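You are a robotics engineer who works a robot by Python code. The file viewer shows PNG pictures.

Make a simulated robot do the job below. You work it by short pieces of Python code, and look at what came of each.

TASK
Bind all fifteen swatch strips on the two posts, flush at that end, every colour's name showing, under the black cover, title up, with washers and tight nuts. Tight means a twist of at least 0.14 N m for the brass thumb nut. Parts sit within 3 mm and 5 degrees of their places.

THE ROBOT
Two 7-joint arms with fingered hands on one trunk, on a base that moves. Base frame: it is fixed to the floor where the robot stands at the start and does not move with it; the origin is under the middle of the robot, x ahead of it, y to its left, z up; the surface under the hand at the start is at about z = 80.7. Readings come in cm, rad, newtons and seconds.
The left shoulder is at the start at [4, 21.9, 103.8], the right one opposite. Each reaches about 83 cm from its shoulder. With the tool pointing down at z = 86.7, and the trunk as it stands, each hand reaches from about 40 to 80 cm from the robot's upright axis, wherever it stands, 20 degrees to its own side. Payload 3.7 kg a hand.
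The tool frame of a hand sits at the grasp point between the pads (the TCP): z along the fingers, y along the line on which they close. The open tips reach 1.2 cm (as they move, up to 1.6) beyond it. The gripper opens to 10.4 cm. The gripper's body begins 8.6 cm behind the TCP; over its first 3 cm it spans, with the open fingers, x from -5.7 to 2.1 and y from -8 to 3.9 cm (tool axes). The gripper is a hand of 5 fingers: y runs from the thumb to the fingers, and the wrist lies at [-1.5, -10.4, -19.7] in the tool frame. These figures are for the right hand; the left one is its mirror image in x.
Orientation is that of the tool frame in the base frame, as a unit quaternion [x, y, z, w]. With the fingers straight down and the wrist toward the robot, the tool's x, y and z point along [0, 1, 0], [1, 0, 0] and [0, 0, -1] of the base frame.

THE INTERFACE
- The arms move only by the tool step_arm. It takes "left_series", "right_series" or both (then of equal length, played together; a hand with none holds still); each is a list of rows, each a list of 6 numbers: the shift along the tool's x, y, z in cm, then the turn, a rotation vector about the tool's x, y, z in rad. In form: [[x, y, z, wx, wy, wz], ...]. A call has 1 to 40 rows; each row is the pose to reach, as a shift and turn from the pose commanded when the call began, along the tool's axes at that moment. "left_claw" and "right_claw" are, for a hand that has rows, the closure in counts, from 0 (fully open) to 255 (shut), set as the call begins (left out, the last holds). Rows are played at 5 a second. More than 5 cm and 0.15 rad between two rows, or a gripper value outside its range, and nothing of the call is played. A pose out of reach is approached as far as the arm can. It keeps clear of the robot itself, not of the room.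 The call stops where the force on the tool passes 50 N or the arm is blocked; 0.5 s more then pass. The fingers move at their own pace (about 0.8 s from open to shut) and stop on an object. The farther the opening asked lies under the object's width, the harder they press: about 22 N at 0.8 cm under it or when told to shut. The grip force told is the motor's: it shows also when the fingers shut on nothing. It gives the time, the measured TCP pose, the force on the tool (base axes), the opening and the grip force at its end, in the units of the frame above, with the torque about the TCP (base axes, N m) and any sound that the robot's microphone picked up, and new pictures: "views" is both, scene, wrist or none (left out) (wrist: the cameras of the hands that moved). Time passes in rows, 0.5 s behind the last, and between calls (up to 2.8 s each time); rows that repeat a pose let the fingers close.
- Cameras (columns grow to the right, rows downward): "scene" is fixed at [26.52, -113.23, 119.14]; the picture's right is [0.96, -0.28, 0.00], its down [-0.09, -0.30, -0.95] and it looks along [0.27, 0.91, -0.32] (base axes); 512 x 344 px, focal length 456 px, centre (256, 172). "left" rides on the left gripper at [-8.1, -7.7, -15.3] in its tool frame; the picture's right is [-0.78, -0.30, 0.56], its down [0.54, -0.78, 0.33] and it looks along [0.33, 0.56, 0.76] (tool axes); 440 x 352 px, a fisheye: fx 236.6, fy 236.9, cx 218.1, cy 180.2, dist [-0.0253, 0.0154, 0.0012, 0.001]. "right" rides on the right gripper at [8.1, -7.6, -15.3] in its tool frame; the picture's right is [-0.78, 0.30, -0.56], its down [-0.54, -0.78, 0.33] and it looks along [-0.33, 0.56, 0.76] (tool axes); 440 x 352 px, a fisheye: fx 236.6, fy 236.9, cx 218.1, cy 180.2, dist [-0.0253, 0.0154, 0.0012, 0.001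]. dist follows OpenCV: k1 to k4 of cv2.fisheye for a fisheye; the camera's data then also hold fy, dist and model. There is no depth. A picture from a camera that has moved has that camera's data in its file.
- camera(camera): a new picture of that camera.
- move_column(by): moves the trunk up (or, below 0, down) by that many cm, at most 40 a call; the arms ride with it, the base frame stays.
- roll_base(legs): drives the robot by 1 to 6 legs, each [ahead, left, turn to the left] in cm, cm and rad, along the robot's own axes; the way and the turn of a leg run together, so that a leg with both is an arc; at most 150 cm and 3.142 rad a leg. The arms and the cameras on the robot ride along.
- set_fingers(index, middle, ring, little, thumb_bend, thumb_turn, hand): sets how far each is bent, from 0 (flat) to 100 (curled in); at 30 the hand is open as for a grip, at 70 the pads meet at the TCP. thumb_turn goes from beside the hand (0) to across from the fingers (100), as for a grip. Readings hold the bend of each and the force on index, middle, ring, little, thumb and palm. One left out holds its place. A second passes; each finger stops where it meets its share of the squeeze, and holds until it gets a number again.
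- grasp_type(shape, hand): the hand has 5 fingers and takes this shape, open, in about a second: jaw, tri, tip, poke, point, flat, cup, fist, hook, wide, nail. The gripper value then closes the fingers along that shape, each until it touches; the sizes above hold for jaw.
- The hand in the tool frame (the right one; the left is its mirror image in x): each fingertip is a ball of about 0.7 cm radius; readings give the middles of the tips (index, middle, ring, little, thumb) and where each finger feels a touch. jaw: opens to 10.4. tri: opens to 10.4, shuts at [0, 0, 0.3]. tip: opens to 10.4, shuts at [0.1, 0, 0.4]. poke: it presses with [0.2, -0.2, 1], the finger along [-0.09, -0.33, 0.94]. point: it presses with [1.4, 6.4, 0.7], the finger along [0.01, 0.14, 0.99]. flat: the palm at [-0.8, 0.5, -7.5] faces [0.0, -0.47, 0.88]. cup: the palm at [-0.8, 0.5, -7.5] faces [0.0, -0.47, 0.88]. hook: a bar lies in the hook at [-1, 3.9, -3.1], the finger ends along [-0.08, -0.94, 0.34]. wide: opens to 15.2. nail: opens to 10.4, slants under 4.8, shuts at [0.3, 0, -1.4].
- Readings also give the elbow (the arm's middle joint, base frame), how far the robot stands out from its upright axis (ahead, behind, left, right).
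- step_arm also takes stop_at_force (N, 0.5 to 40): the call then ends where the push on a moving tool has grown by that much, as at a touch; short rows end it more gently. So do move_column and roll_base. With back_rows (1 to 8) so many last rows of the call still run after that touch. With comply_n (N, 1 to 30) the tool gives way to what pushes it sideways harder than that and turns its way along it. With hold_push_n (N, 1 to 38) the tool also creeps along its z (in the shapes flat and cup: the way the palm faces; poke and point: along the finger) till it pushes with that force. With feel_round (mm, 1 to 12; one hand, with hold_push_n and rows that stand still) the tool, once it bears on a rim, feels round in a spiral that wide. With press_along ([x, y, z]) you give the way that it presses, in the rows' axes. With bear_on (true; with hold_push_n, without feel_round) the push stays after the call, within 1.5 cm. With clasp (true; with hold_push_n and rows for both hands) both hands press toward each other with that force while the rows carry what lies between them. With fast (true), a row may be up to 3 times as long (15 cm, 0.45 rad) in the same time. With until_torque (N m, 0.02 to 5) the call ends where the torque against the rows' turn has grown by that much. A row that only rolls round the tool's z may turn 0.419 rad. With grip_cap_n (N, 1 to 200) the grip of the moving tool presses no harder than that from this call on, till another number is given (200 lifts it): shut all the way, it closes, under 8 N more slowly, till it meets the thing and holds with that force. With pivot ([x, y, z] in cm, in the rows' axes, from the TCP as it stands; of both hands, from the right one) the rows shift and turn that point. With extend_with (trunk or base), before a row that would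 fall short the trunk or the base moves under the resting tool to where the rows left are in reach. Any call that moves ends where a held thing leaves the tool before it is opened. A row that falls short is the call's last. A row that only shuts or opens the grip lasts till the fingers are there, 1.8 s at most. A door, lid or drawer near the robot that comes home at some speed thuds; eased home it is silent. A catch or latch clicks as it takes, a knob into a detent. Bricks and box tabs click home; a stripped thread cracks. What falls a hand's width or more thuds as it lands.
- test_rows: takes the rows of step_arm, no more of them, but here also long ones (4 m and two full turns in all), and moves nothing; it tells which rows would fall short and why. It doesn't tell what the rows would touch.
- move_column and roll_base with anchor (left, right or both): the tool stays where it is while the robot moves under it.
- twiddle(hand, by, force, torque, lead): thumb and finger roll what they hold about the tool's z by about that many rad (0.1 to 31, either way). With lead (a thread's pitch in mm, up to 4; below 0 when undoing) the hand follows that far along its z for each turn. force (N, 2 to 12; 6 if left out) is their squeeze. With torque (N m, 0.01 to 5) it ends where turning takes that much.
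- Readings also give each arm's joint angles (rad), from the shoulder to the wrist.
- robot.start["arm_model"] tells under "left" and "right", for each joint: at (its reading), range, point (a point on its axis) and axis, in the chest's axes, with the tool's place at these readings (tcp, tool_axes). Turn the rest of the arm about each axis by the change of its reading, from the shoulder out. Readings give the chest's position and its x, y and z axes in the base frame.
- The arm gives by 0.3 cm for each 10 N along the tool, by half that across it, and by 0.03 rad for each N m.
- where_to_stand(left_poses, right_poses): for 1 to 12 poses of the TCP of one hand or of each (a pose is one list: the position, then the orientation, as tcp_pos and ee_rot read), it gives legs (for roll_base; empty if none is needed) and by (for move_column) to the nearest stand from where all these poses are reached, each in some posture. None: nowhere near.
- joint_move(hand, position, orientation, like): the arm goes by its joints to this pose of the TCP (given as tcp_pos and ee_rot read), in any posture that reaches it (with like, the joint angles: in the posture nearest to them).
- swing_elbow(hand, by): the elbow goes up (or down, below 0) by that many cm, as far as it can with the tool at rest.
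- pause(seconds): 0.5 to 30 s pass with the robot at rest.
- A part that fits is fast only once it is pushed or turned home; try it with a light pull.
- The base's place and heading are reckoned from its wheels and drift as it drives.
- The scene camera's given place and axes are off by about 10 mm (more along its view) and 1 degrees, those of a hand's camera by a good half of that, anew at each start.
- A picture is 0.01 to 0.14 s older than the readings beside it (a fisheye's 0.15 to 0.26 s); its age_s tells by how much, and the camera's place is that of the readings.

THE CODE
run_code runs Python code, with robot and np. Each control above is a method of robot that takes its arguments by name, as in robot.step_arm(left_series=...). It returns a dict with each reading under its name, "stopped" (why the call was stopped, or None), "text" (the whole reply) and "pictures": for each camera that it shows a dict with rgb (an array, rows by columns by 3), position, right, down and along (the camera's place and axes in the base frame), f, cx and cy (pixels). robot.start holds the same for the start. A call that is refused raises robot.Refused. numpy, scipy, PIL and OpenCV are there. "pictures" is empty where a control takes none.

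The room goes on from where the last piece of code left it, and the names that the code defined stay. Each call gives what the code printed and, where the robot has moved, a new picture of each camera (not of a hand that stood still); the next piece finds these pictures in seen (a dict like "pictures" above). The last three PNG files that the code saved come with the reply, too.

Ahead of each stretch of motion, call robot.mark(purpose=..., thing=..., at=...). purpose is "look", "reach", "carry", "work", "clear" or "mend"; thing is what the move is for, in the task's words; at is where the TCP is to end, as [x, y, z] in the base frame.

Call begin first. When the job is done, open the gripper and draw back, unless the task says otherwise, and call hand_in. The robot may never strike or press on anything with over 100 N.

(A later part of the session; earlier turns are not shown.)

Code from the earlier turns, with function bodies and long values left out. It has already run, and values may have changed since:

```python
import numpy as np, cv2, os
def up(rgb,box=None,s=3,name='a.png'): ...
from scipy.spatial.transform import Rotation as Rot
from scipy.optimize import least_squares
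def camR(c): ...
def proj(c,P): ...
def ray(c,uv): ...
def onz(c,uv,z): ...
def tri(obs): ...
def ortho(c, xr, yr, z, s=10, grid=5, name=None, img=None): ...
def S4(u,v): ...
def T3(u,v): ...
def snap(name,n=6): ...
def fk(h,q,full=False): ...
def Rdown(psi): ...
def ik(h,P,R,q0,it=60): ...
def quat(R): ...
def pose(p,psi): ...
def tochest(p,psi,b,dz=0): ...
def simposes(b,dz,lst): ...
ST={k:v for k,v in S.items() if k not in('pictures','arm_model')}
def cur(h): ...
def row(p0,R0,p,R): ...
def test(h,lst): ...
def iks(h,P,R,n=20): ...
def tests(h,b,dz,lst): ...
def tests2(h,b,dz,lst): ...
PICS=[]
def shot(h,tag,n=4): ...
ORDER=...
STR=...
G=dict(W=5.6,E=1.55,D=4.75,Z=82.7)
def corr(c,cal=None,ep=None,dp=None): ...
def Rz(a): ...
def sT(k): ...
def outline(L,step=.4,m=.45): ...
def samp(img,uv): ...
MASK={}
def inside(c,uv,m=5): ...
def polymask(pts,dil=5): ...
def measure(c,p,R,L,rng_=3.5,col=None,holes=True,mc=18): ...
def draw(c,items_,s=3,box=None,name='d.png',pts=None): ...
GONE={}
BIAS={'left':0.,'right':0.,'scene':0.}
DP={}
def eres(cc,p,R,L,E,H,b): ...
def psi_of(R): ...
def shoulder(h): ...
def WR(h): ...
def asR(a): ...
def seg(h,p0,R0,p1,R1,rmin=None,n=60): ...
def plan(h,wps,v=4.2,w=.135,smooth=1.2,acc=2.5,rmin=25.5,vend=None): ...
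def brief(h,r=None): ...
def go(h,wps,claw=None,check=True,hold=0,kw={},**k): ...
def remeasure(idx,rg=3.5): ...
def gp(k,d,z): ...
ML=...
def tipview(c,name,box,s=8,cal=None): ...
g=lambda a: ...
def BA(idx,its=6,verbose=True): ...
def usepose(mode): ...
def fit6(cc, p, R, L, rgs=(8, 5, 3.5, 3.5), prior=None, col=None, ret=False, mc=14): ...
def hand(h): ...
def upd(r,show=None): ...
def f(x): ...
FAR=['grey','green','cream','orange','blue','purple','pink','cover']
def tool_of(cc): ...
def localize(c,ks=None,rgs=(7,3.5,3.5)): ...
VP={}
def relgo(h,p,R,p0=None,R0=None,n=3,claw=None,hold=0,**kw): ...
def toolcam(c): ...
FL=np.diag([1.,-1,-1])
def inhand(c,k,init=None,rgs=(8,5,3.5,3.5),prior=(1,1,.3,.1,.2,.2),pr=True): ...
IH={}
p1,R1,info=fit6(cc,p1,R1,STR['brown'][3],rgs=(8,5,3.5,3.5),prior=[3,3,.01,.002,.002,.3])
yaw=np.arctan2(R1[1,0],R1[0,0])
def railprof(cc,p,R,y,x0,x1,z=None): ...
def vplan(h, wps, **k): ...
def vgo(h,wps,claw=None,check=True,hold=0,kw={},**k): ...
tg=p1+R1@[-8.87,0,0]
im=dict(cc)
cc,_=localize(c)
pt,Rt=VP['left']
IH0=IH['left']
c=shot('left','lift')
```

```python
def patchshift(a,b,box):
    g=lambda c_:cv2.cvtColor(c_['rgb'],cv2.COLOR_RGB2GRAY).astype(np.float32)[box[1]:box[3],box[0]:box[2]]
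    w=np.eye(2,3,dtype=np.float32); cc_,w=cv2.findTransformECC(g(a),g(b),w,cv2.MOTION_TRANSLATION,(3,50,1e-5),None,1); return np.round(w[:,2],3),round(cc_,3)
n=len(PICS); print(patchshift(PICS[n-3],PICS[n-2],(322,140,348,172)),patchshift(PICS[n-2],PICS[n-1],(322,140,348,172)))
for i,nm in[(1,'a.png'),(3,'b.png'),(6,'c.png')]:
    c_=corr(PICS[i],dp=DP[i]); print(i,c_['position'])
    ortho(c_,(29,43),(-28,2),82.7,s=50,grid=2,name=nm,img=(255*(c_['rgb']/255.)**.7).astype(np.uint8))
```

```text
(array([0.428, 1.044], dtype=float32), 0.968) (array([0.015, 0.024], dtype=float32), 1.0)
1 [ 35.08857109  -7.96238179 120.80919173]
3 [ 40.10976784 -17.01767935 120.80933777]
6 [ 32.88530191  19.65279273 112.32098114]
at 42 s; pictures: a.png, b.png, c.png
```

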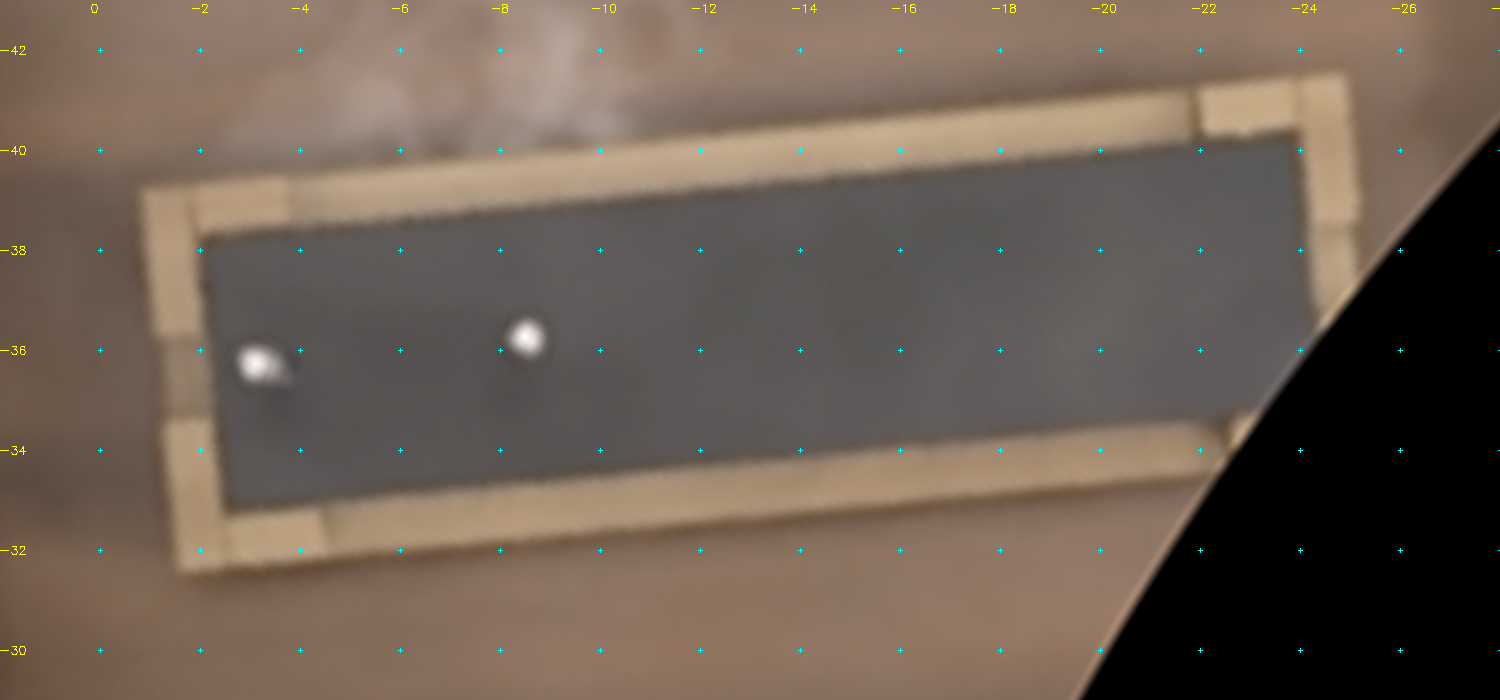

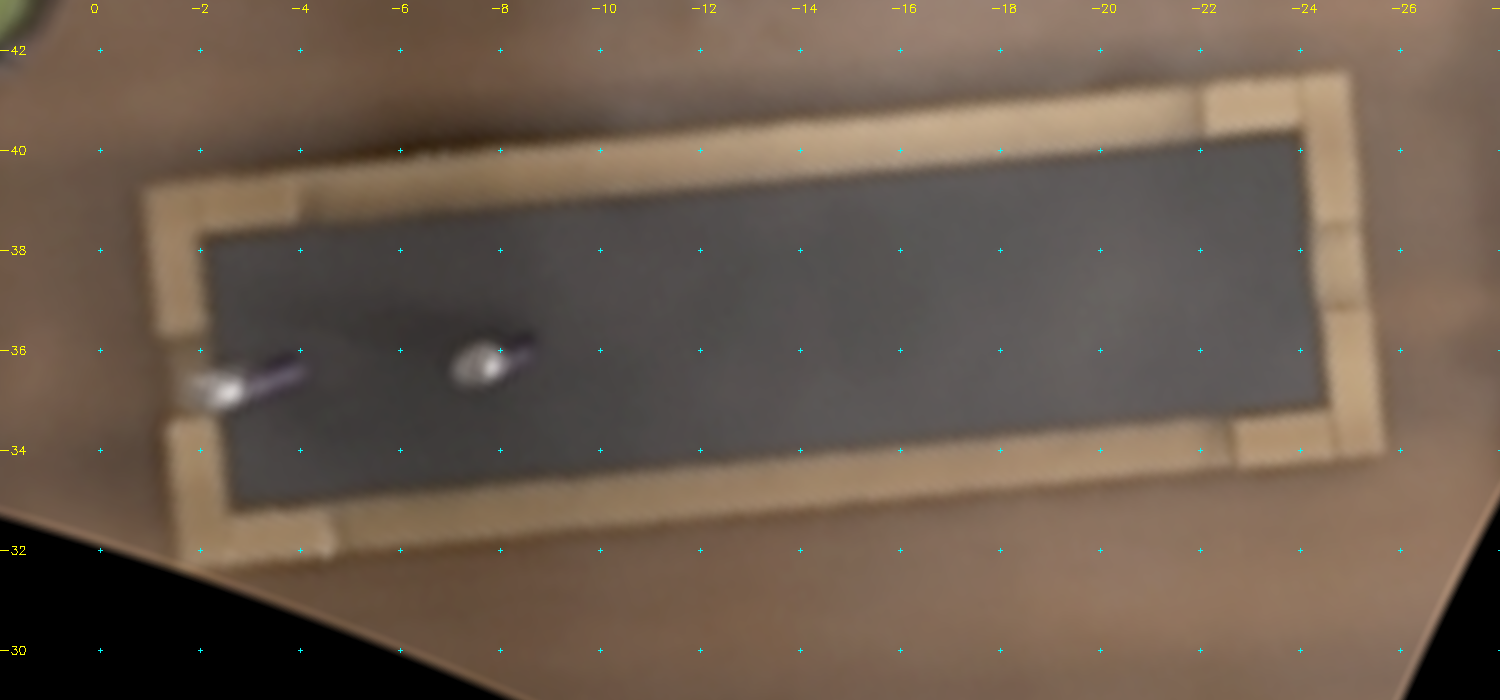

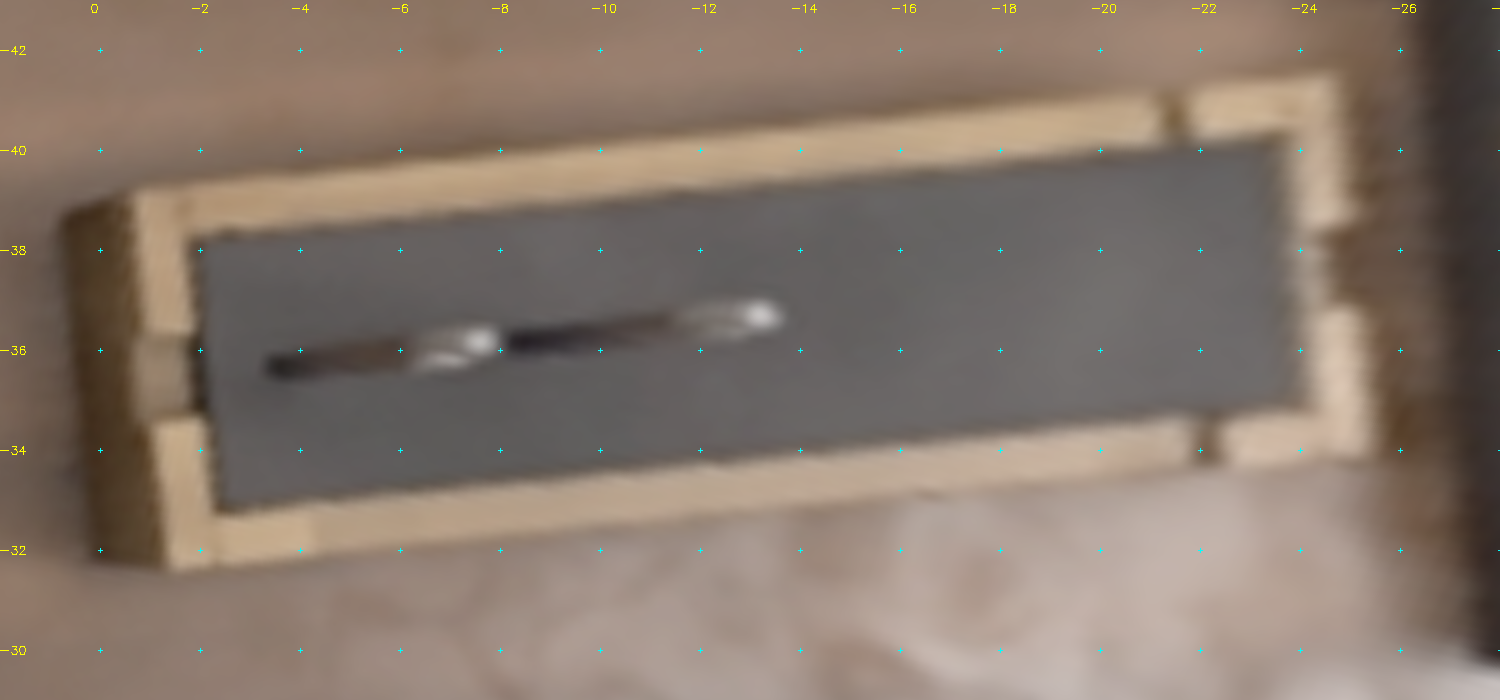

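```python
def measure(c,p,R,L,rng_=3.5,col=None,holes=True,mc=14):
    o=outline(L); P=p+np.c_[o[:,1:3],np.zeros(len(o))]@R.T; N=np.c_[o[:,3:5],np.zeros(len(o))]@R.T; T=np.cross(R[:,2],N)
    uv=proj(c,P); t=proj(c,P+.05*T)-uv; n=np.stack([t[:,1],-t[:,0]],1); n/=np.linalg.norm(n,axis=1,keepdims=True); n*=np.sign(((proj(c,P+.05*N)-uv)*n).sum(1))[:,None]
    ok=inside(c,uv)
    xs=np.arange(G['E']-.5,G['E']-L+1.3,-.4); I=np.array([[x,y,0] for x in xs for y in(-1.8,-1,1,1.8)]); iu=proj(c,p+I@R.T); io=inside(c,iu)
    if io.sum()<8 or ok.sum()<6: return np.zeros((0,8)),np.zeros((0,5))
    img=c['rgb']; col=np.median(samp(img,iu[io]),0) if col is None else col; cn=col/np.linalg.norm(col)
    s=np.arange(-rng_,rng_+.01,.25); E=[]
    for i in np.where(ok)[0]:
        e=0;good=False
        for it in range(2):
            ss=s if it==0 else np.arange(-2.75,2.76,.25)
            pr=samp(img,uv[i]+np.outer(ss+e,n[i])); a=pr[:3].mean(0); b=pr[-3:].mean(0); d=a-b; dn=np.linalg.norm(d)
            g=a@cn; rel=g/np.linalg.norm(col); ch=np.linalg.norm(a-g*cn)
            if dn<mc or rel<.45 or rel>1.6 or ch>.09*g+4: good=False;break
            f=(pr-b)@d/dn**2; j=np.where((f[:-1]>=.5)&(f[1:]<.5))[0]
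            if len(j)!=1 or f.max()>1.25 or f.min()<-.25: good=False;break
            j=j[0]; e+=ss[j]+.25*(f[j]-.5)/(f[j]-f[j+1]); good=True
        if good: E.append((o[i,0],o[i,1],o[i,2],*(uv[i]+e*n[i]),*n[i],min(1,dn/50)))
    Hs=[]
    if holes:
        for hi,hx in enumerate([0,-G['D']]):
            ctr=np.array([hx,0,0.]); g=np.arange(-.8,.81,.05); X,Y=np.meshgrid(g,g); rr=np.hypot(X,Y); good=False
            for it in range(4):
                u=proj(c,p+(ctr+np.stack([X,Y,0*X],-1))@R.T)
                if not inside(c,u[rr<.5],2).all(): good=False;break
                v=samp(img,u); ring=(rr>.62)&(rr<.8); A=np.c_[np.ones(ring.sum()),X[ring],Y[ring]]; k=np.linalg.lstsq(A,v[ring],rcond=None)[0]
                bg=k[0]+X[...,None]*k[1]+Y[...,None]*k[2]; d=np.linalg.norm(v-bg,axis=-1); mx=np.percentile(d[rr<.25],40 if it else 100) if it else d[rr<.6].max()
                if mx<10 or d[ring].std()>.25*mx and it>1: good=False;break
                w=np.clip((d-.3*mx)/(.4*mx),0,1)*(rr<.62); ctr=ctr+[(w*X).sum()/w.sum(),(w*Y).sum()/w.sum(),0]; good=True
            if good:
                dia=2*np.sqrt(w.sum()*.0025/np.pi)
                if .5<dia<.9: Hs.append((hi,*proj(c,p+R@ctr),mx,dia))
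    return np.array(E).reshape(-1,8),np.array(Hs).reshape(-1,5)
# rectangles: cx,cy,yaw,half x,half y,z
RECT={'block':[36.55,-13.25,.1,3.83,12.0,82.2],'board':[50.9,-12.1,.1,2.9,11.6,81.7],'plate':[36.6,-13.25,.1,2.8,11,82.5]}
def rpts(r,side,t):
    hx,hy=r[3],r[4]; side=np.asarray(side)
    x=np.where(side==0,hx,np.where(side==1,-hx,t)); y=np.where(side==2,hy,np.where(side==3,-hy,t))
    return np.array([r[0],r[1],r[5]])+np.c_[x,y,0*x]@Rz(r[2]).T
def rmeasure(cc,k,rg=3,occ=None):
    r=RECT[k]; m=3.4 if k=='block' else .6
    ty=np.arange(-r[4]+m,r[4]-m+.01,.4); tx=np.arange(-r[3]+.6,r[3]-.59,.3)
    if k=='block': tx=tx[np.abs(tx)>1.25]
    side=np.r_[np.zeros(len(ty)),np.ones(len(ty)),np.full(len(tx),2),np.full(len(tx),3)]; t=np.r_[ty,ty,tx,tx]
    P=rpts(r,side,t); N=np.array([[1,0,0],[-1,0,0],[0,1,0],[0,-1,0]],float)[side.astype(int)]@Rz(r[2]).T
    dz=np.where((side>=2)&(k=='block'),STOPH,0.); face=((cc['position']-P)*N).sum(1)>0
    P[:,2]+=dz; T=np.cross([0,0,1],N); uv=proj(cc,P); tt=proj(cc,P+.05*T)-uv; n=np.stack([tt[:,1],-tt[:,0]],1); n/=np.linalg.norm(n,axis=1,keepdims=True); n*=np.sign(((proj(cc,P+.05*N)-uv)*n).sum(1))[:,None]
    ok=inside(cc,uv)&((P-cc['position'])@cc['along']>2)
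    if k=='plate': ok&=~face
    if occ is not None: ok&=~occ[np.clip(uv[:,1],0,occ.shape[0]-1).astype(int),np.clip(uv[:,0],0,occ.shape[1]-1).astype(int)]
    s=np.arange(-rg-1,rg+1.01,.25); E=[]; wv=np.array([.4,.5,.1])*(-1 if k=='plate' else 1)
    for i in np.where(ok)[0]:
        f=samp(cc['rgb'],uv[i]+np.outer(s,n[i]))@wv; g=f[:-8]-f[8:]; j=g.argmax()
        if j<2 or j>len(g)-3 or g[j]<9: continue
        w=np.clip(g-.6*g[j],0,None)*(np.abs(np.arange(len(g))-j)<7); e=(w*s[4:-4]).sum()/w.sum()
        E.append((side[i],t[i],dz[i],*(uv[i]+e*n[i]),*n[i],min(1,g[j]/25)))
    return np.array(E).reshape(-1,8)
def rres(cc,r,E):
    P=rpts(r,E[:,0],E[:,1]); P[:,2]+=np.where(E[:,2]>0,STOPH,0); return (((proj(cc,P)-E[:,3:5])*E[:,5:7]).sum(1)+BIAS[cc['h']]*0)*E[:,7]/.5
STOPH=.35
def fitrect(k,ids,rgs=(4,3,2.5)):
    for rg in rgs:
        cs={i:corr(PICS[i],dp=DP.get(i)) for i in ids}; Ms={i:rmeasure(cs[i],k,rg,PICS[i].get('occ')) for i in ids}
        r0=np.array(RECT[k]); o=least_squares(lambda r:np.concatenate([rres(cs[i],r,Ms[i]) for i in ids if len(Ms[i])]+[(r-r0)/2]),r0,loss='cauchy',f_scale=1); RECT[k]=list(o.x)
    print(k,np.round(o.x,3),{i:(len(Ms[i]),round(float(np.median(np.abs(rres(cs[i],o.x,Ms[i])))),2)) for i in ids if len(Ms[i])})
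for k in RECT: fitrect(k,[0,1,2,3,4,6,7])
def rdraw(k): r=RECT[k]; t=np.linspace(-1,1,40); return np.concatenate([rpts(r,np.full(40,s),t*(r[4] if s<2 else r[3])) for s in range(4)])
draw(corr(PICS[6],dp=DP[6]),[],s=6,box=(215,10,370,160),name='a.png',pts=np.concatenate([rdraw(k) for k in RECT]))
c=PICS[-1]; IH['left']=inhand(c,'brown',init=IH0)
```

```text
block [ 36.568 -13.278   0.095   3.855  12.183  82.08 ] {0: (113, 0.33), 1: (105, 0.22), 2: (92, 0.23), 3: (113, 0.28), 4: (39, 0.2), 6: (114, 0.46), 7: (113, 0.91)}
board [ 51.511 -11.822   0.097   2.983  12.011  81.405] {0: (148, 0.25), 1: (148, 0.25), 2: (148, 0.15), 3: (148, 0.24), 4: (119, 0.12), 6: (148, 0.26), 7: (142, 0.54)}
plate [ 36.581 -13.242   0.095   2.823  11.169  82.454] {0: (62, 0.29), 1: (124, 0.16), 2: (53, 0.18), 3: (80, 0.27), 4: (22, 0.21), 6: (120, 0.24), 7: (114, 0.31)}
in hand [8.842 0.042 0.095] roll,pitch,yaw [-0.0107 -0.0264 -0.0159] {'n': [31, 25, 4, 4], 'holes': 0, 'med': 0.14, 'sd': array([0.045, 0.032, 0.065, 0.02 , 0.012, 0.004])}
at 42 s; pictures: a.png
```

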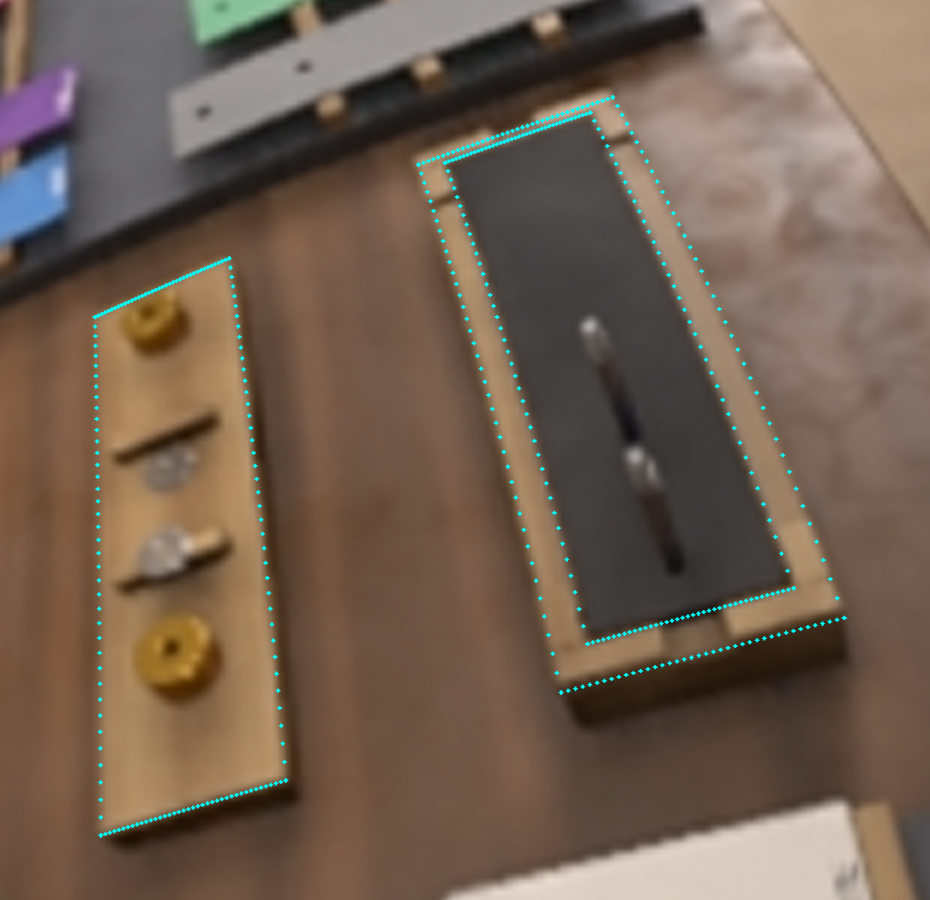

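```python
JY=.095; POST=np.array([35.665,-3.70]); ZT=87.1; ZP=82.45
def jigT(z): return np.array([*POST,z]),Rz(JY+np.pi/2)
def tool_for(h,z,ih=None,level=True):
    # tool pose that puts the held strip's outer hole on the outer post's axis at height z
    p,R=ih or IH[h]; P,Rj=jigT(z)
    if level: Rt=Rj@R.T
    else:
        yw=Rot.from_matrix(FL@R).as_rotvec()[2]; Rt=Rj@Rz(-yw)@FL
    return P-Rt@p,Rt
IH['left']=inhand(c,'brown',init=IH0,prior=(1,1,.03,.01,.008,.2))
pt,Rt=tool_for('left',88.1,level=False); print(pt,psi_of(Rt))
p0,R0=VP['left']
robot.mark(purpose='carry',thing='brown swatch strip',at=[float(x) for x in pt])
vgo('left',[((p0[0]+1,p0[1]-1,90),R0),(pt+[0,0,2],Rt),(pt,Rt)],v=3.2,w=.11,acc=3.5,hold=2); hand('left')
c=shot('left','overposts'); c['mask']=ML['grip']; IH['left']=inhand(c,'brown',init=IH0,prior=(1,1,.03,.01,.008,.2))
cs=snap('scene'); up(cs['rgb'],(135,125,225,225),10,'s.png')
cc=corr(c); tt=cur('left'); draw(cc,[(tt[0]+tt[1]@IH['left'][0],tt[1]@IH['left'][1],STR['brown'][3])],name='l.png',pts=np.concatenate([rdraw(k) for k in RECT]))
```

```text
in hand [8.889 0.065 0.183] roll,pitch,yaw [ 0.0047 -0.0119 -0.0207] {'n': [30, 24, 4, 5], 'holes': 0, 'med': 0.24, 'sd': array([0.031, 0.035, 0.069, 0.009, 0.008, 0.003])}
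[ 36.62645101 -12.53663432  88.28327958] 0.11566290484462136
left t 47.9 p [ 36.84 -12.53  88.31] psi 0.1175 tilt [ 0.    -0.003] F [0.3, -0.1, -0.1] gap 5.22 grip 3.9 q [ 1.91  0.09 -1.64  2.23  1.31 -1.74  2.24] chest z 103.77
{'tcp_pos': [36.84, -12.53, 88.31], 'force': [0.3, -0.1, -0.1], 'finger_gap': 5.22, 'grasp_force': 3.9, 'bend': [50.0, 50.0, 100.0, 100.0, 50.0, 100.0], 'finger forces': [2.2, 1.0, 0.1, 0.0, 3.3, 0.0], 'fingertips': [[-0.9, 3.12, 0.38], [0.91, 3.27, 0.38], [2.44, -0.58, -6.18], [3.68, -0.62, -6.69], [0.02, -3.47, 0.28]], 'touch': [[-0.81, 2.73, 0.38], [0.86, 2.75, 0.45], None, None, [-0.03, -2.9, 0.45]]}
in hand [8.961 0.119 0.289] roll,pitch,yaw [ 0.0014 -0.0006 -0.0291] {'n': [29, 3, 4, 1], 'holes': 0, 'med': 0.2, 'sd': array([0.058, 0.029, 0.031, 0.009, 0.008, 0.003])}
at 48 s; pictures: scene, left, s.png, l.png
```

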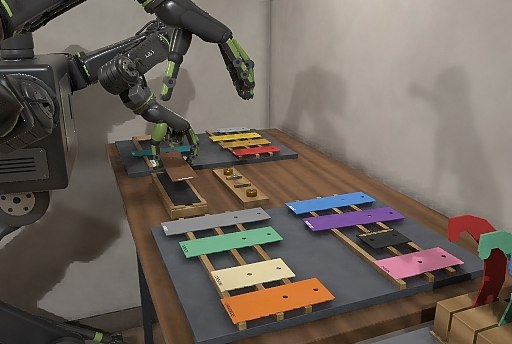

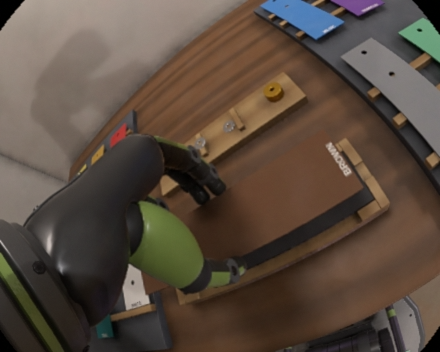

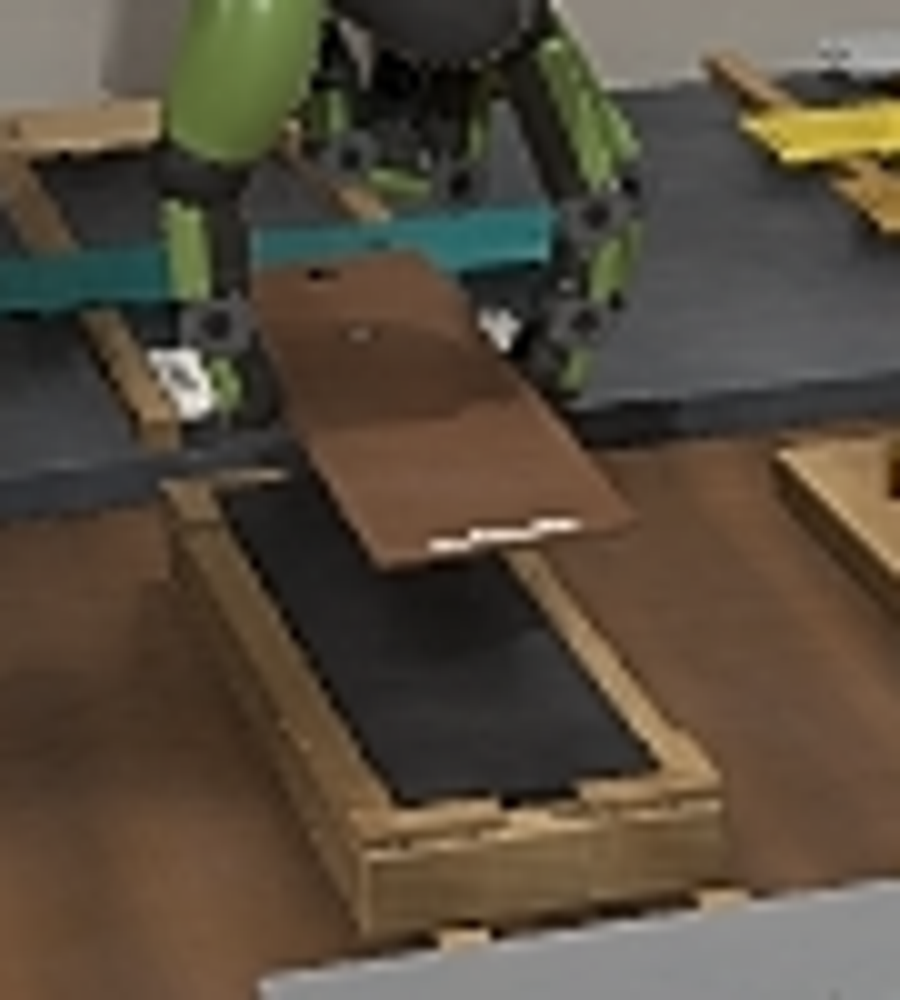

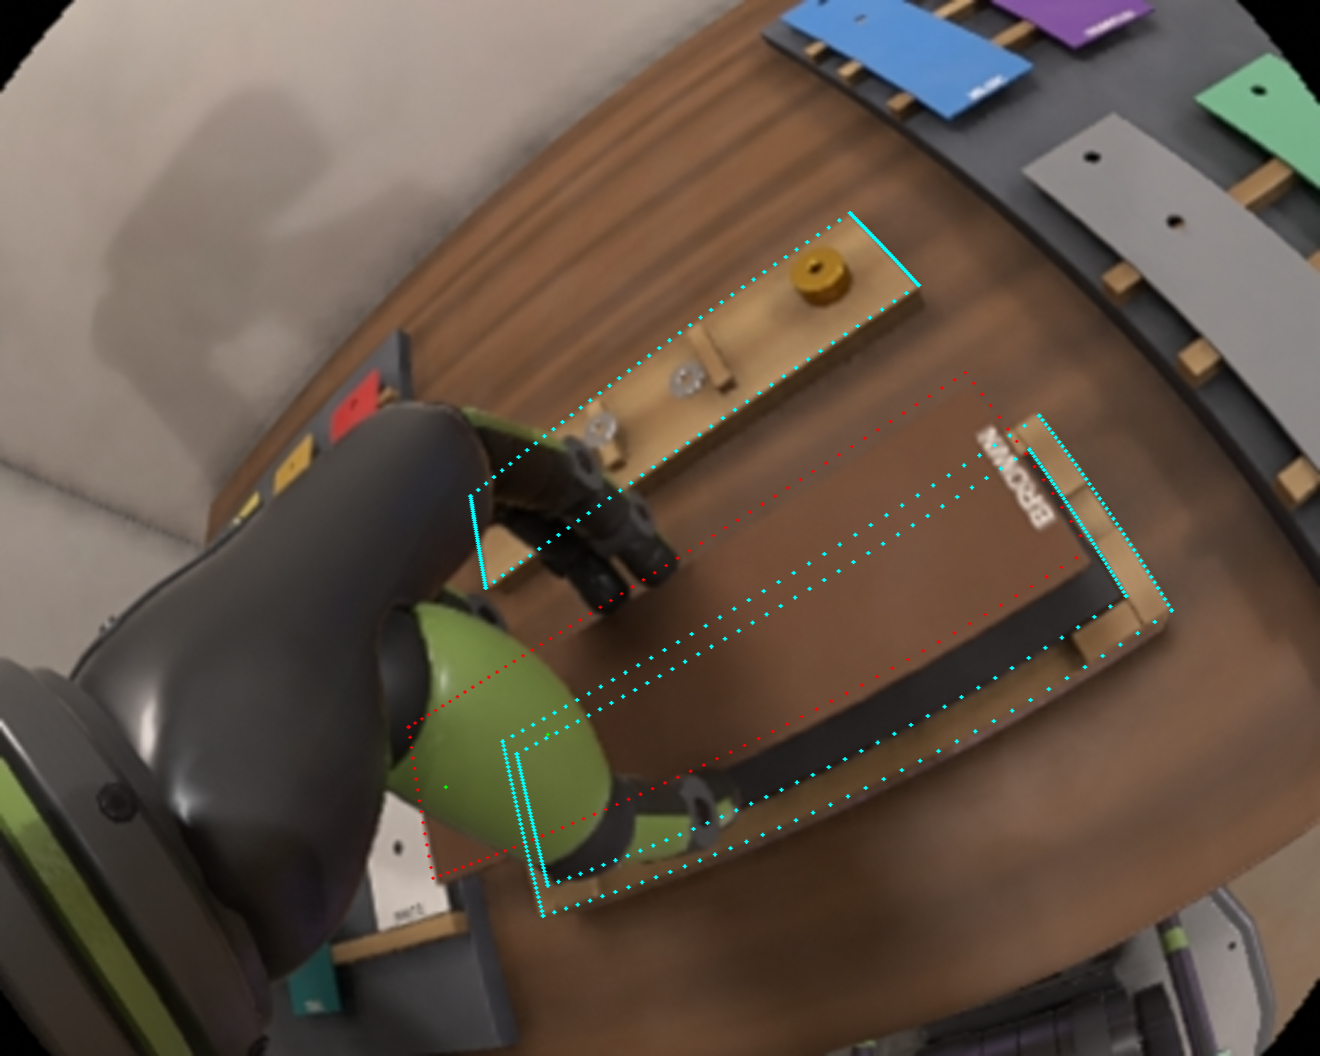

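```python
def stripmask(cc,p,R,L,dil=4):
    o=np.array([[G['E'],2.8]]+[[x,2.8] for x in np.linspace(G['E'],G['E']-L,12)]+[[x,-2.8] for x in np.linspace(G['E']-L,G['E'],12)])
    u=proj(cc,p+np.c_[o,np.zeros(len(o))]@R.T); m=np.zeros(cc['rgb'].shape[:2],np.uint8); cv2.fillPoly(m,[np.round(u).astype(np.int32)],1)
    return cv2.dilate(m,np.ones((2*dil+1,)*2,np.uint8))>0
def localize(c,ks=None,rgs=(6,3.5,3),rects=(),held=None,pr=False):
    dp=np.zeros(6); c2=dict(c)
    if held:
        c['occ']=stripmask(toolcam(c),*IH[c['h']],STR[held][3]); c2['mask']=c.get('mask',MASK[c['h']])|c['occ']
    for rg in rgs:
        cc=corr(c2,dp=dp); M={}; RM={}
        for k in (ks or ORDER):
            if c['i']>=GONE.get(k,1e9) or k in c.get('skip',[]): continue
            p,R=sT(k); d=p+R@[-5,0,0]-cc['position']
            if d@cc['along']<3 or np.linalg.norm(d)>46: continue
            E,H=measure(cc,p,R,STR[k][3],rg)
            if len(E)>=8: M[k]=(E,H)
        for k in rects:
            E=rmeasure(cc,k,rg)
            if len(E)>=4: RM[k]=E
        def f(x):
            c3=corr(c,dp=x); return np.concatenate([eres(c3,*sT(k),STR[k][3],*M[k],BIAS[c['h']]) for k in M]+[rres(c3,RECT[k],RM[k]) for k in RM]+[x/np.array([.12]*3+[.003]*3)])
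        o=least_squares(f,dp,loss='cauchy',f_scale=1.0 if rg<4 else 3,x_scale=[1,1,1,.05,.05,.05]); dp=o.x
    DP[c['i']]=dp; cc=corr(c,dp=dp)
    if pr:
        print('loc',np.round(dp,3),{k:(len(v[0]),round(float(np.median(np.abs(eres(cc,*sT(k),STR[k][3],*v,BIAS[c['h']])))),2)) for k,v in M.items()},{k:[(int((v[:,0]==s).sum()),round(float(np.median(rres(cc,RECT[k],v[v[:,0]==s]))),1)) for s in range(4) if (v[:,0]==s).any()] for k,v in RM.items()},np.round(np.sqrt(np.diag(np.linalg.inv(o.jac.T@o.jac))),3))
    return cc,M
def tojig(P): return Rz(JY+np.pi/2).T@(np.asarray(P)-[*POST,0])
def report(p,R):
    a,b=tojig(p),tojig(p-R[:,0]*G['D'])+[G['D'],0,0]
    print('outer hole (along,across,z)',np.round(a,3),'inner',np.round(b,3),'roll,pitch,yaw',np.round(Rot.from_matrix(Rz(JY+np.pi/2).T@R).as_rotvec(),4))
def joint(c,cs,k,init,prior=(1,1,.06,.02,.02,.2),pr=True):
    # held strip from the hand camera and the scene camera; returns its pose in the tool frame
    h=c['h']; pt,Rt=tool_of(corr(c,dp=DP[c['i']])); tc=toolcam(c); cs=dict(cs); cs['h']='scene'; sc=corr(cs); L=STR[k][3]; p,R=IH[h]
    for rg in(4,3,3):
        E,H=measure(tc,p,R,L,rg); E2,H2=measure(sc,pt+Rt@p,Rt@R,L,2.5,holes=False)
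        def f(x):
            p2=p+x[:3];R2=R@Rot.from_rotvec(x[3:]).as_matrix(); g0=init[0]-init[1][:,0]*init[0][0]; g=p2-R2[:,0]*init[0][0]
            return np.r_[eres(tc,p2,R2,L,E,H,BIAS[h]),eres(sc,pt+Rt@p2,Rt@R2,L,E2,H2,BIAS['scene']) if len(E2) else [],np.r_[g-g0,Rot.from_matrix(init[1].T@R2).as_rotvec()]/prior]
        o=least_squares(f,np.zeros(6),loss='cauchy',f_scale=1.2,x_scale=[1,1,1,.05,.05,.05]); p=p+o.x[:3];R=R@Rot.from_rotvec(o.x[3:]).as_matrix()
    if pr: print('joint',np.round(p,3),np.round(Rot.from_matrix(FL@R).as_rotvec(),4),[int((E[:,0]==j).sum()) for j in range(4)],len(H),[int((E2[:,0]==j).sum()) for j in range(4)],np.round(np.sqrt(np.diag(np.linalg.inv(o.jac.T@o.jac))),3))
    return p,R
c['skip']=[]
cc,_=localize(c,rects=('block','board','plate'),held='brown',pr=True); VP['left']=pt,Rt=tool_of(cc); print(pt,psi_of(Rt),Rt[:,2])
report(pt+Rt@IH['left'][0],Rt@IH['left'][1])
ih=joint(c,cs,'brown',IH0); report(pt+Rt@ih[0],Rt@ih[1])
cs['h']='scene'; draw(corr(cs),[(pt+Rt@ih[0],Rt@ih[1],STR['brown'][3])],s=14,box=(145,135,215,210),name='s.png',pts=[[*POST,ZT],[*POST,ZT]-Rz(JY+np.pi/2)[:,0]*G['D']])
draw(cc,[(pt+Rt@ih[0],Rt@ih[1],STR['brown'][3])],name='l.png',pts=np.concatenate([rdraw(k) for k in RECT]))
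```

```text
loc [ 0.013 -0.042  0.167  0.     0.002  0.   ] {'grey': (75, 0.15), 'blue': (69, 0.22), 'green': (15, 0.29), 'white': (11, 0.22)} {'block': [(10, -0.6), (4, 0.2), (13, 0.1)], 'board': [(42, -0.0), (34, 0.1), (16, -0.1)]} [0.018 0.016 0.018 0.001 0.001 0.001]
[ 36.6229586  -12.43498639  88.24844437] 0.11793786836464179 [ 0.0011212   0.00137695 -0.99999842]
outer hole (along,across,z) [ 0.175 -0.039 87.971] inner [ 0.175 -0.01  87.962] roll,pitch,yaw [ 0.0002 -0.0018 -0.0062]
joint [8.971 0.135 0.288] [-0.0047 -0.0048 -0.0287] [29, 3, 4, 1] 0 [24, 26, 10, 0] [0.074 0.03  0.045 0.011 0.006 0.003]
outer hole (along,across,z) [ 0.186 -0.055 87.971] inner [ 0.186 -0.027 87.942] roll,pitch,yaw [-0.0058 -0.0061 -0.0058]
at 48 s; pictures: s.png, l.png
```

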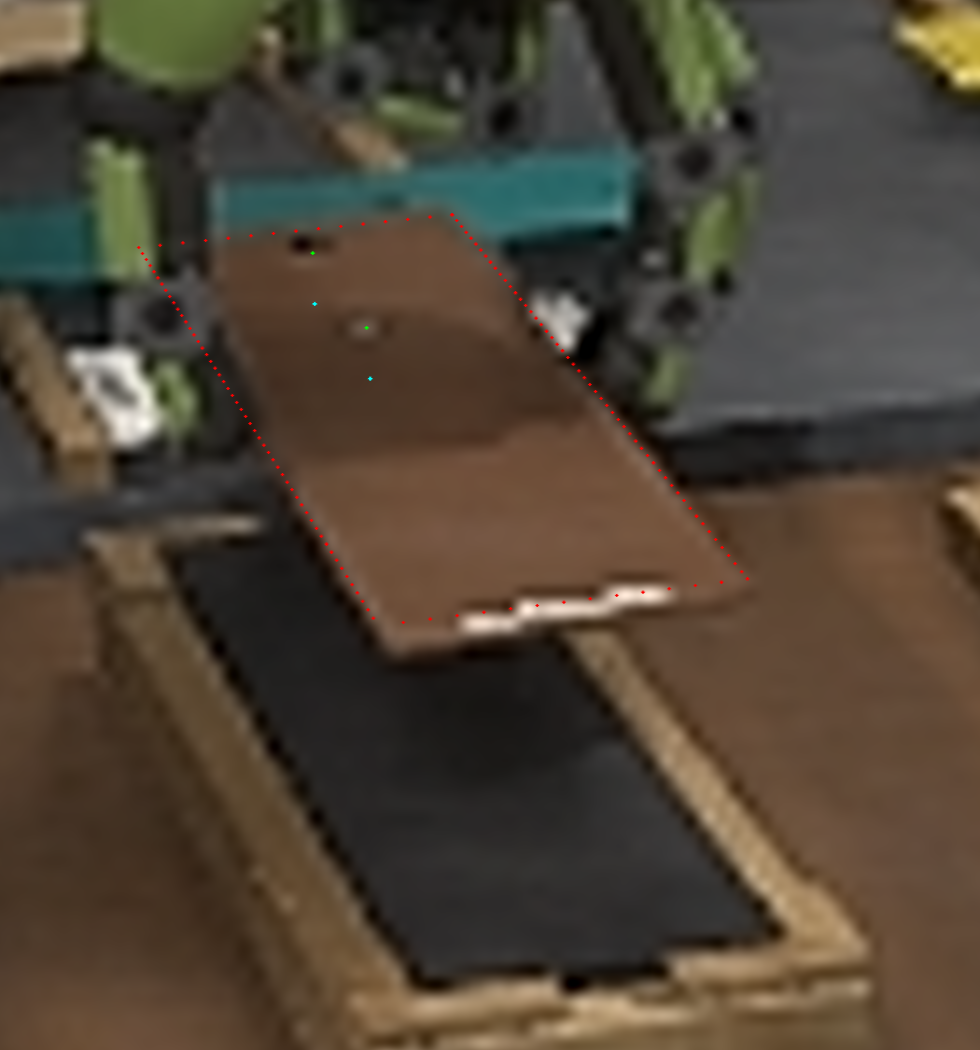

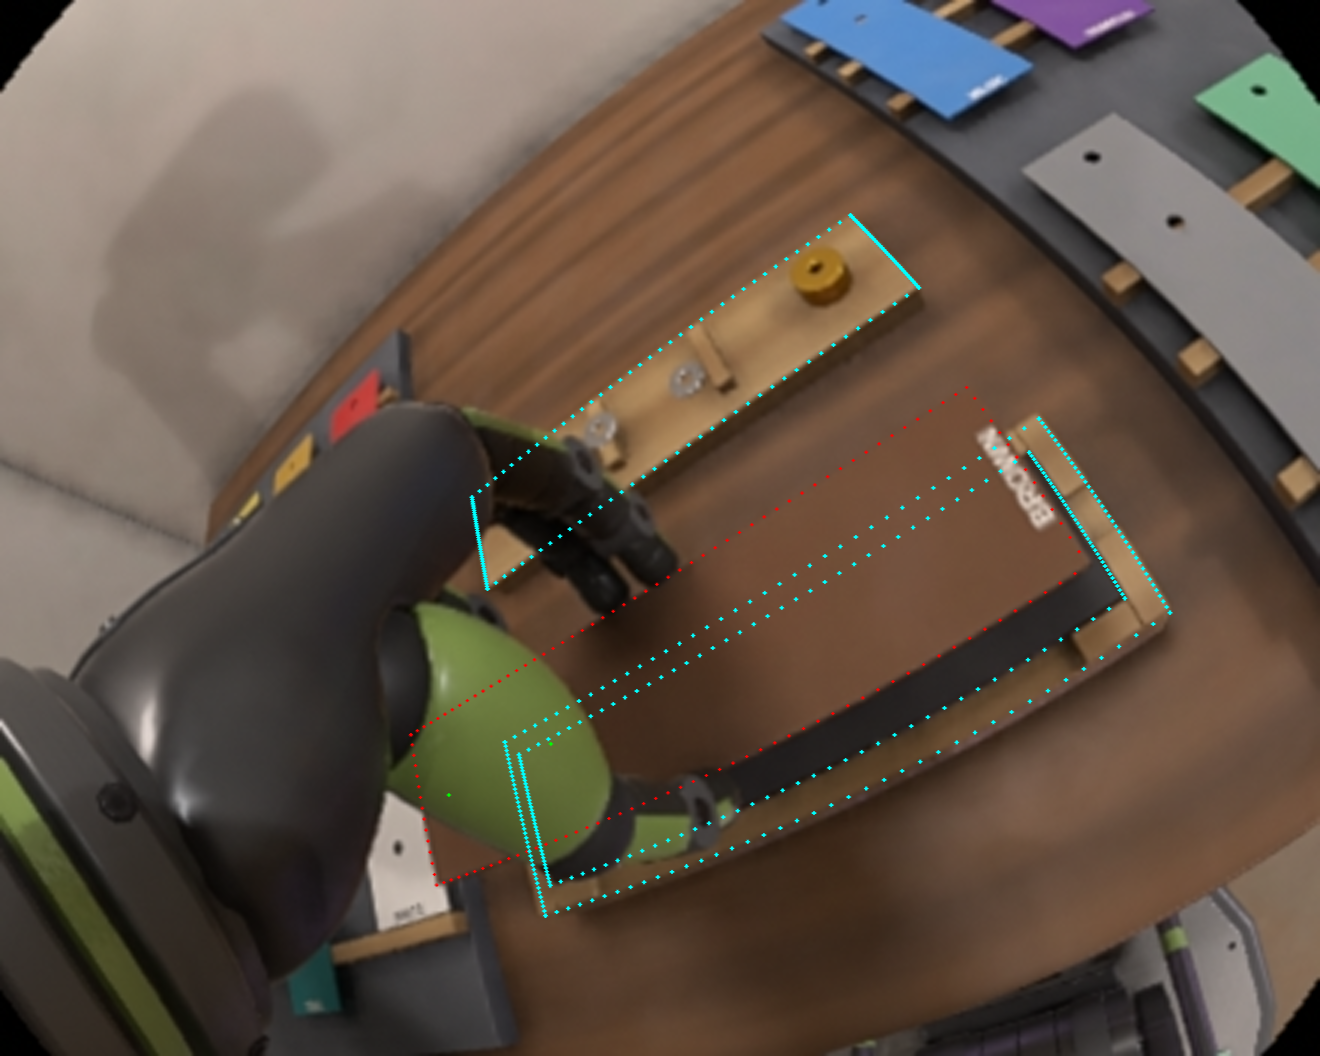

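```python
def joint(c,cs,k,init,prior=(.3,.3,.08,.03,.05,.2),pr=True,start=None,extra=(),mc=9):
    h=c['h']; pt,Rt=tool_of(corr(c,dp=DP[c['i']])); tc=toolcam(c); L=STR[k][3]; p,R=start or IH[h]
    if cs is not None: cs=dict(cs); cs['h']='scene'; sc=corr(cs)
    for rg in(5,4,3,3):
        E,H=measure(tc,p,R,L,rg,mc=mc); E2,H2=measure(sc,pt+Rt@p,Rt@R,L,min(rg,3.5),holes=False,mc=mc) if cs is not None else (np.zeros((0,8)),[])
        def f(x):
            p2=p+x[:3];R2=R@Rot.from_rotvec(x[3:]).as_matrix(); g0=init[0]-init[1][:,0]*init[0][0]; g=p2-R2[:,0]*init[0][0]
            return np.concatenate([eres(tc,p2,R2,L,E,H,BIAS[h]),eres(sc,pt+Rt@p2,Rt@R2,L,E2,H2,BIAS['scene']) if len(E2) else [],*[(proj(sc,pt+Rt@(p2+R2@q))-u)/.3 for q,u in extra],np.r_[g-g0,Rot.from_matrix(init[1].T@R2).as_rotvec()]/prior])
        o=least_squares(f,np.zeros(6),loss='cauchy',f_scale=1.2 if rg<4 else 3,x_scale=[1,1,1,.05,.05,.05]); p=p+o.x[:3];R=R@Rot.from_rotvec(o.x[3:]).as_matrix()
    if pr: print('joint',np.round(p,3),np.round(Rot.from_matrix(FL@R).as_rotvec(),4),[int((E[:,0]==j).sum()) for j in range(4)],len(H),[int((E2[:,0]==j).sum()) for j in range(4)],'med',np.round(np.median(np.abs(o.fun)),2),np.round(np.sqrt(np.diag(np.linalg.inv(o.jac.T@o.jac))),3))
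    return p,R
st=(IH0[0]+[0,0,-.27],IH0[1]@Rot.from_rotvec([0,-.03,0]).as_matrix())
ih=joint(c,cs,'brown',IH0,start=st); report(pt+Rt@ih[0],Rt@ih[1])
ih2=joint(c,None,'brown',IH0,start=st); report(pt+Rt@ih2[0],Rt@ih2[1])
draw(corr(cs),[(pt+Rt@ih[0],Rt@ih[1],STR['brown'][3])],s=14,box=(145,135,215,210),name='s.png',pts=[[*POST,ZT],[*POST,ZT]-Rz(JY+np.pi/2)[:,0]*G['D']])
draw(corr(PICS[0]),[],s=14,box=(145,135,215,210),name='a.png',pts=[[*POST,ZT],[*POST,ZT]-Rz(JY+np.pi/2)[:,0]*G['D'],[*POST,ZP],[*POST,ZP]-Rz(JY+np.pi/2)[:,0]*G['D']]+list(rdraw('plate')))
im=dict(cc); im['rgb']=(255*(c['rgb']/255.)**.7).astype(np.uint8)
draw(im,[(pt+Rt@ih[0],Rt@ih[1],STR['brown'][3])],s=5,box=(120,110,400,320),name='l.png')
```

```text
joint [8.864 0.105 0.236] [-0.0024 -0.0126 -0.0258] [28, 21, 4, 2] 0 [21, 28, 10, 1] med 0.2 [0.081 0.033 0.05  0.011 0.006 0.003]
outer hole (along,across,z) [ 0.078 -0.027 88.024] inner [ 0.078 -0.013 87.957] roll,pitch,yaw [-0.0035 -0.0139 -0.0029]
joint [8.967 0.127 0.304] [ 0.0026 -0.0009 -0.0293] [29, 20, 4, 3] 0 [0, 0, 0, 0] med 0.17 [0.095 0.038 0.08  0.016 0.013 0.004]
outer hole (along,across,z) [ 0.182 -0.047 87.955] inner [ 0.182 -0.016 87.945] roll,pitch,yaw [ 0.0014 -0.0021 -0.0064]
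at 48 s; pictures: s.png, a.png, l.png
```

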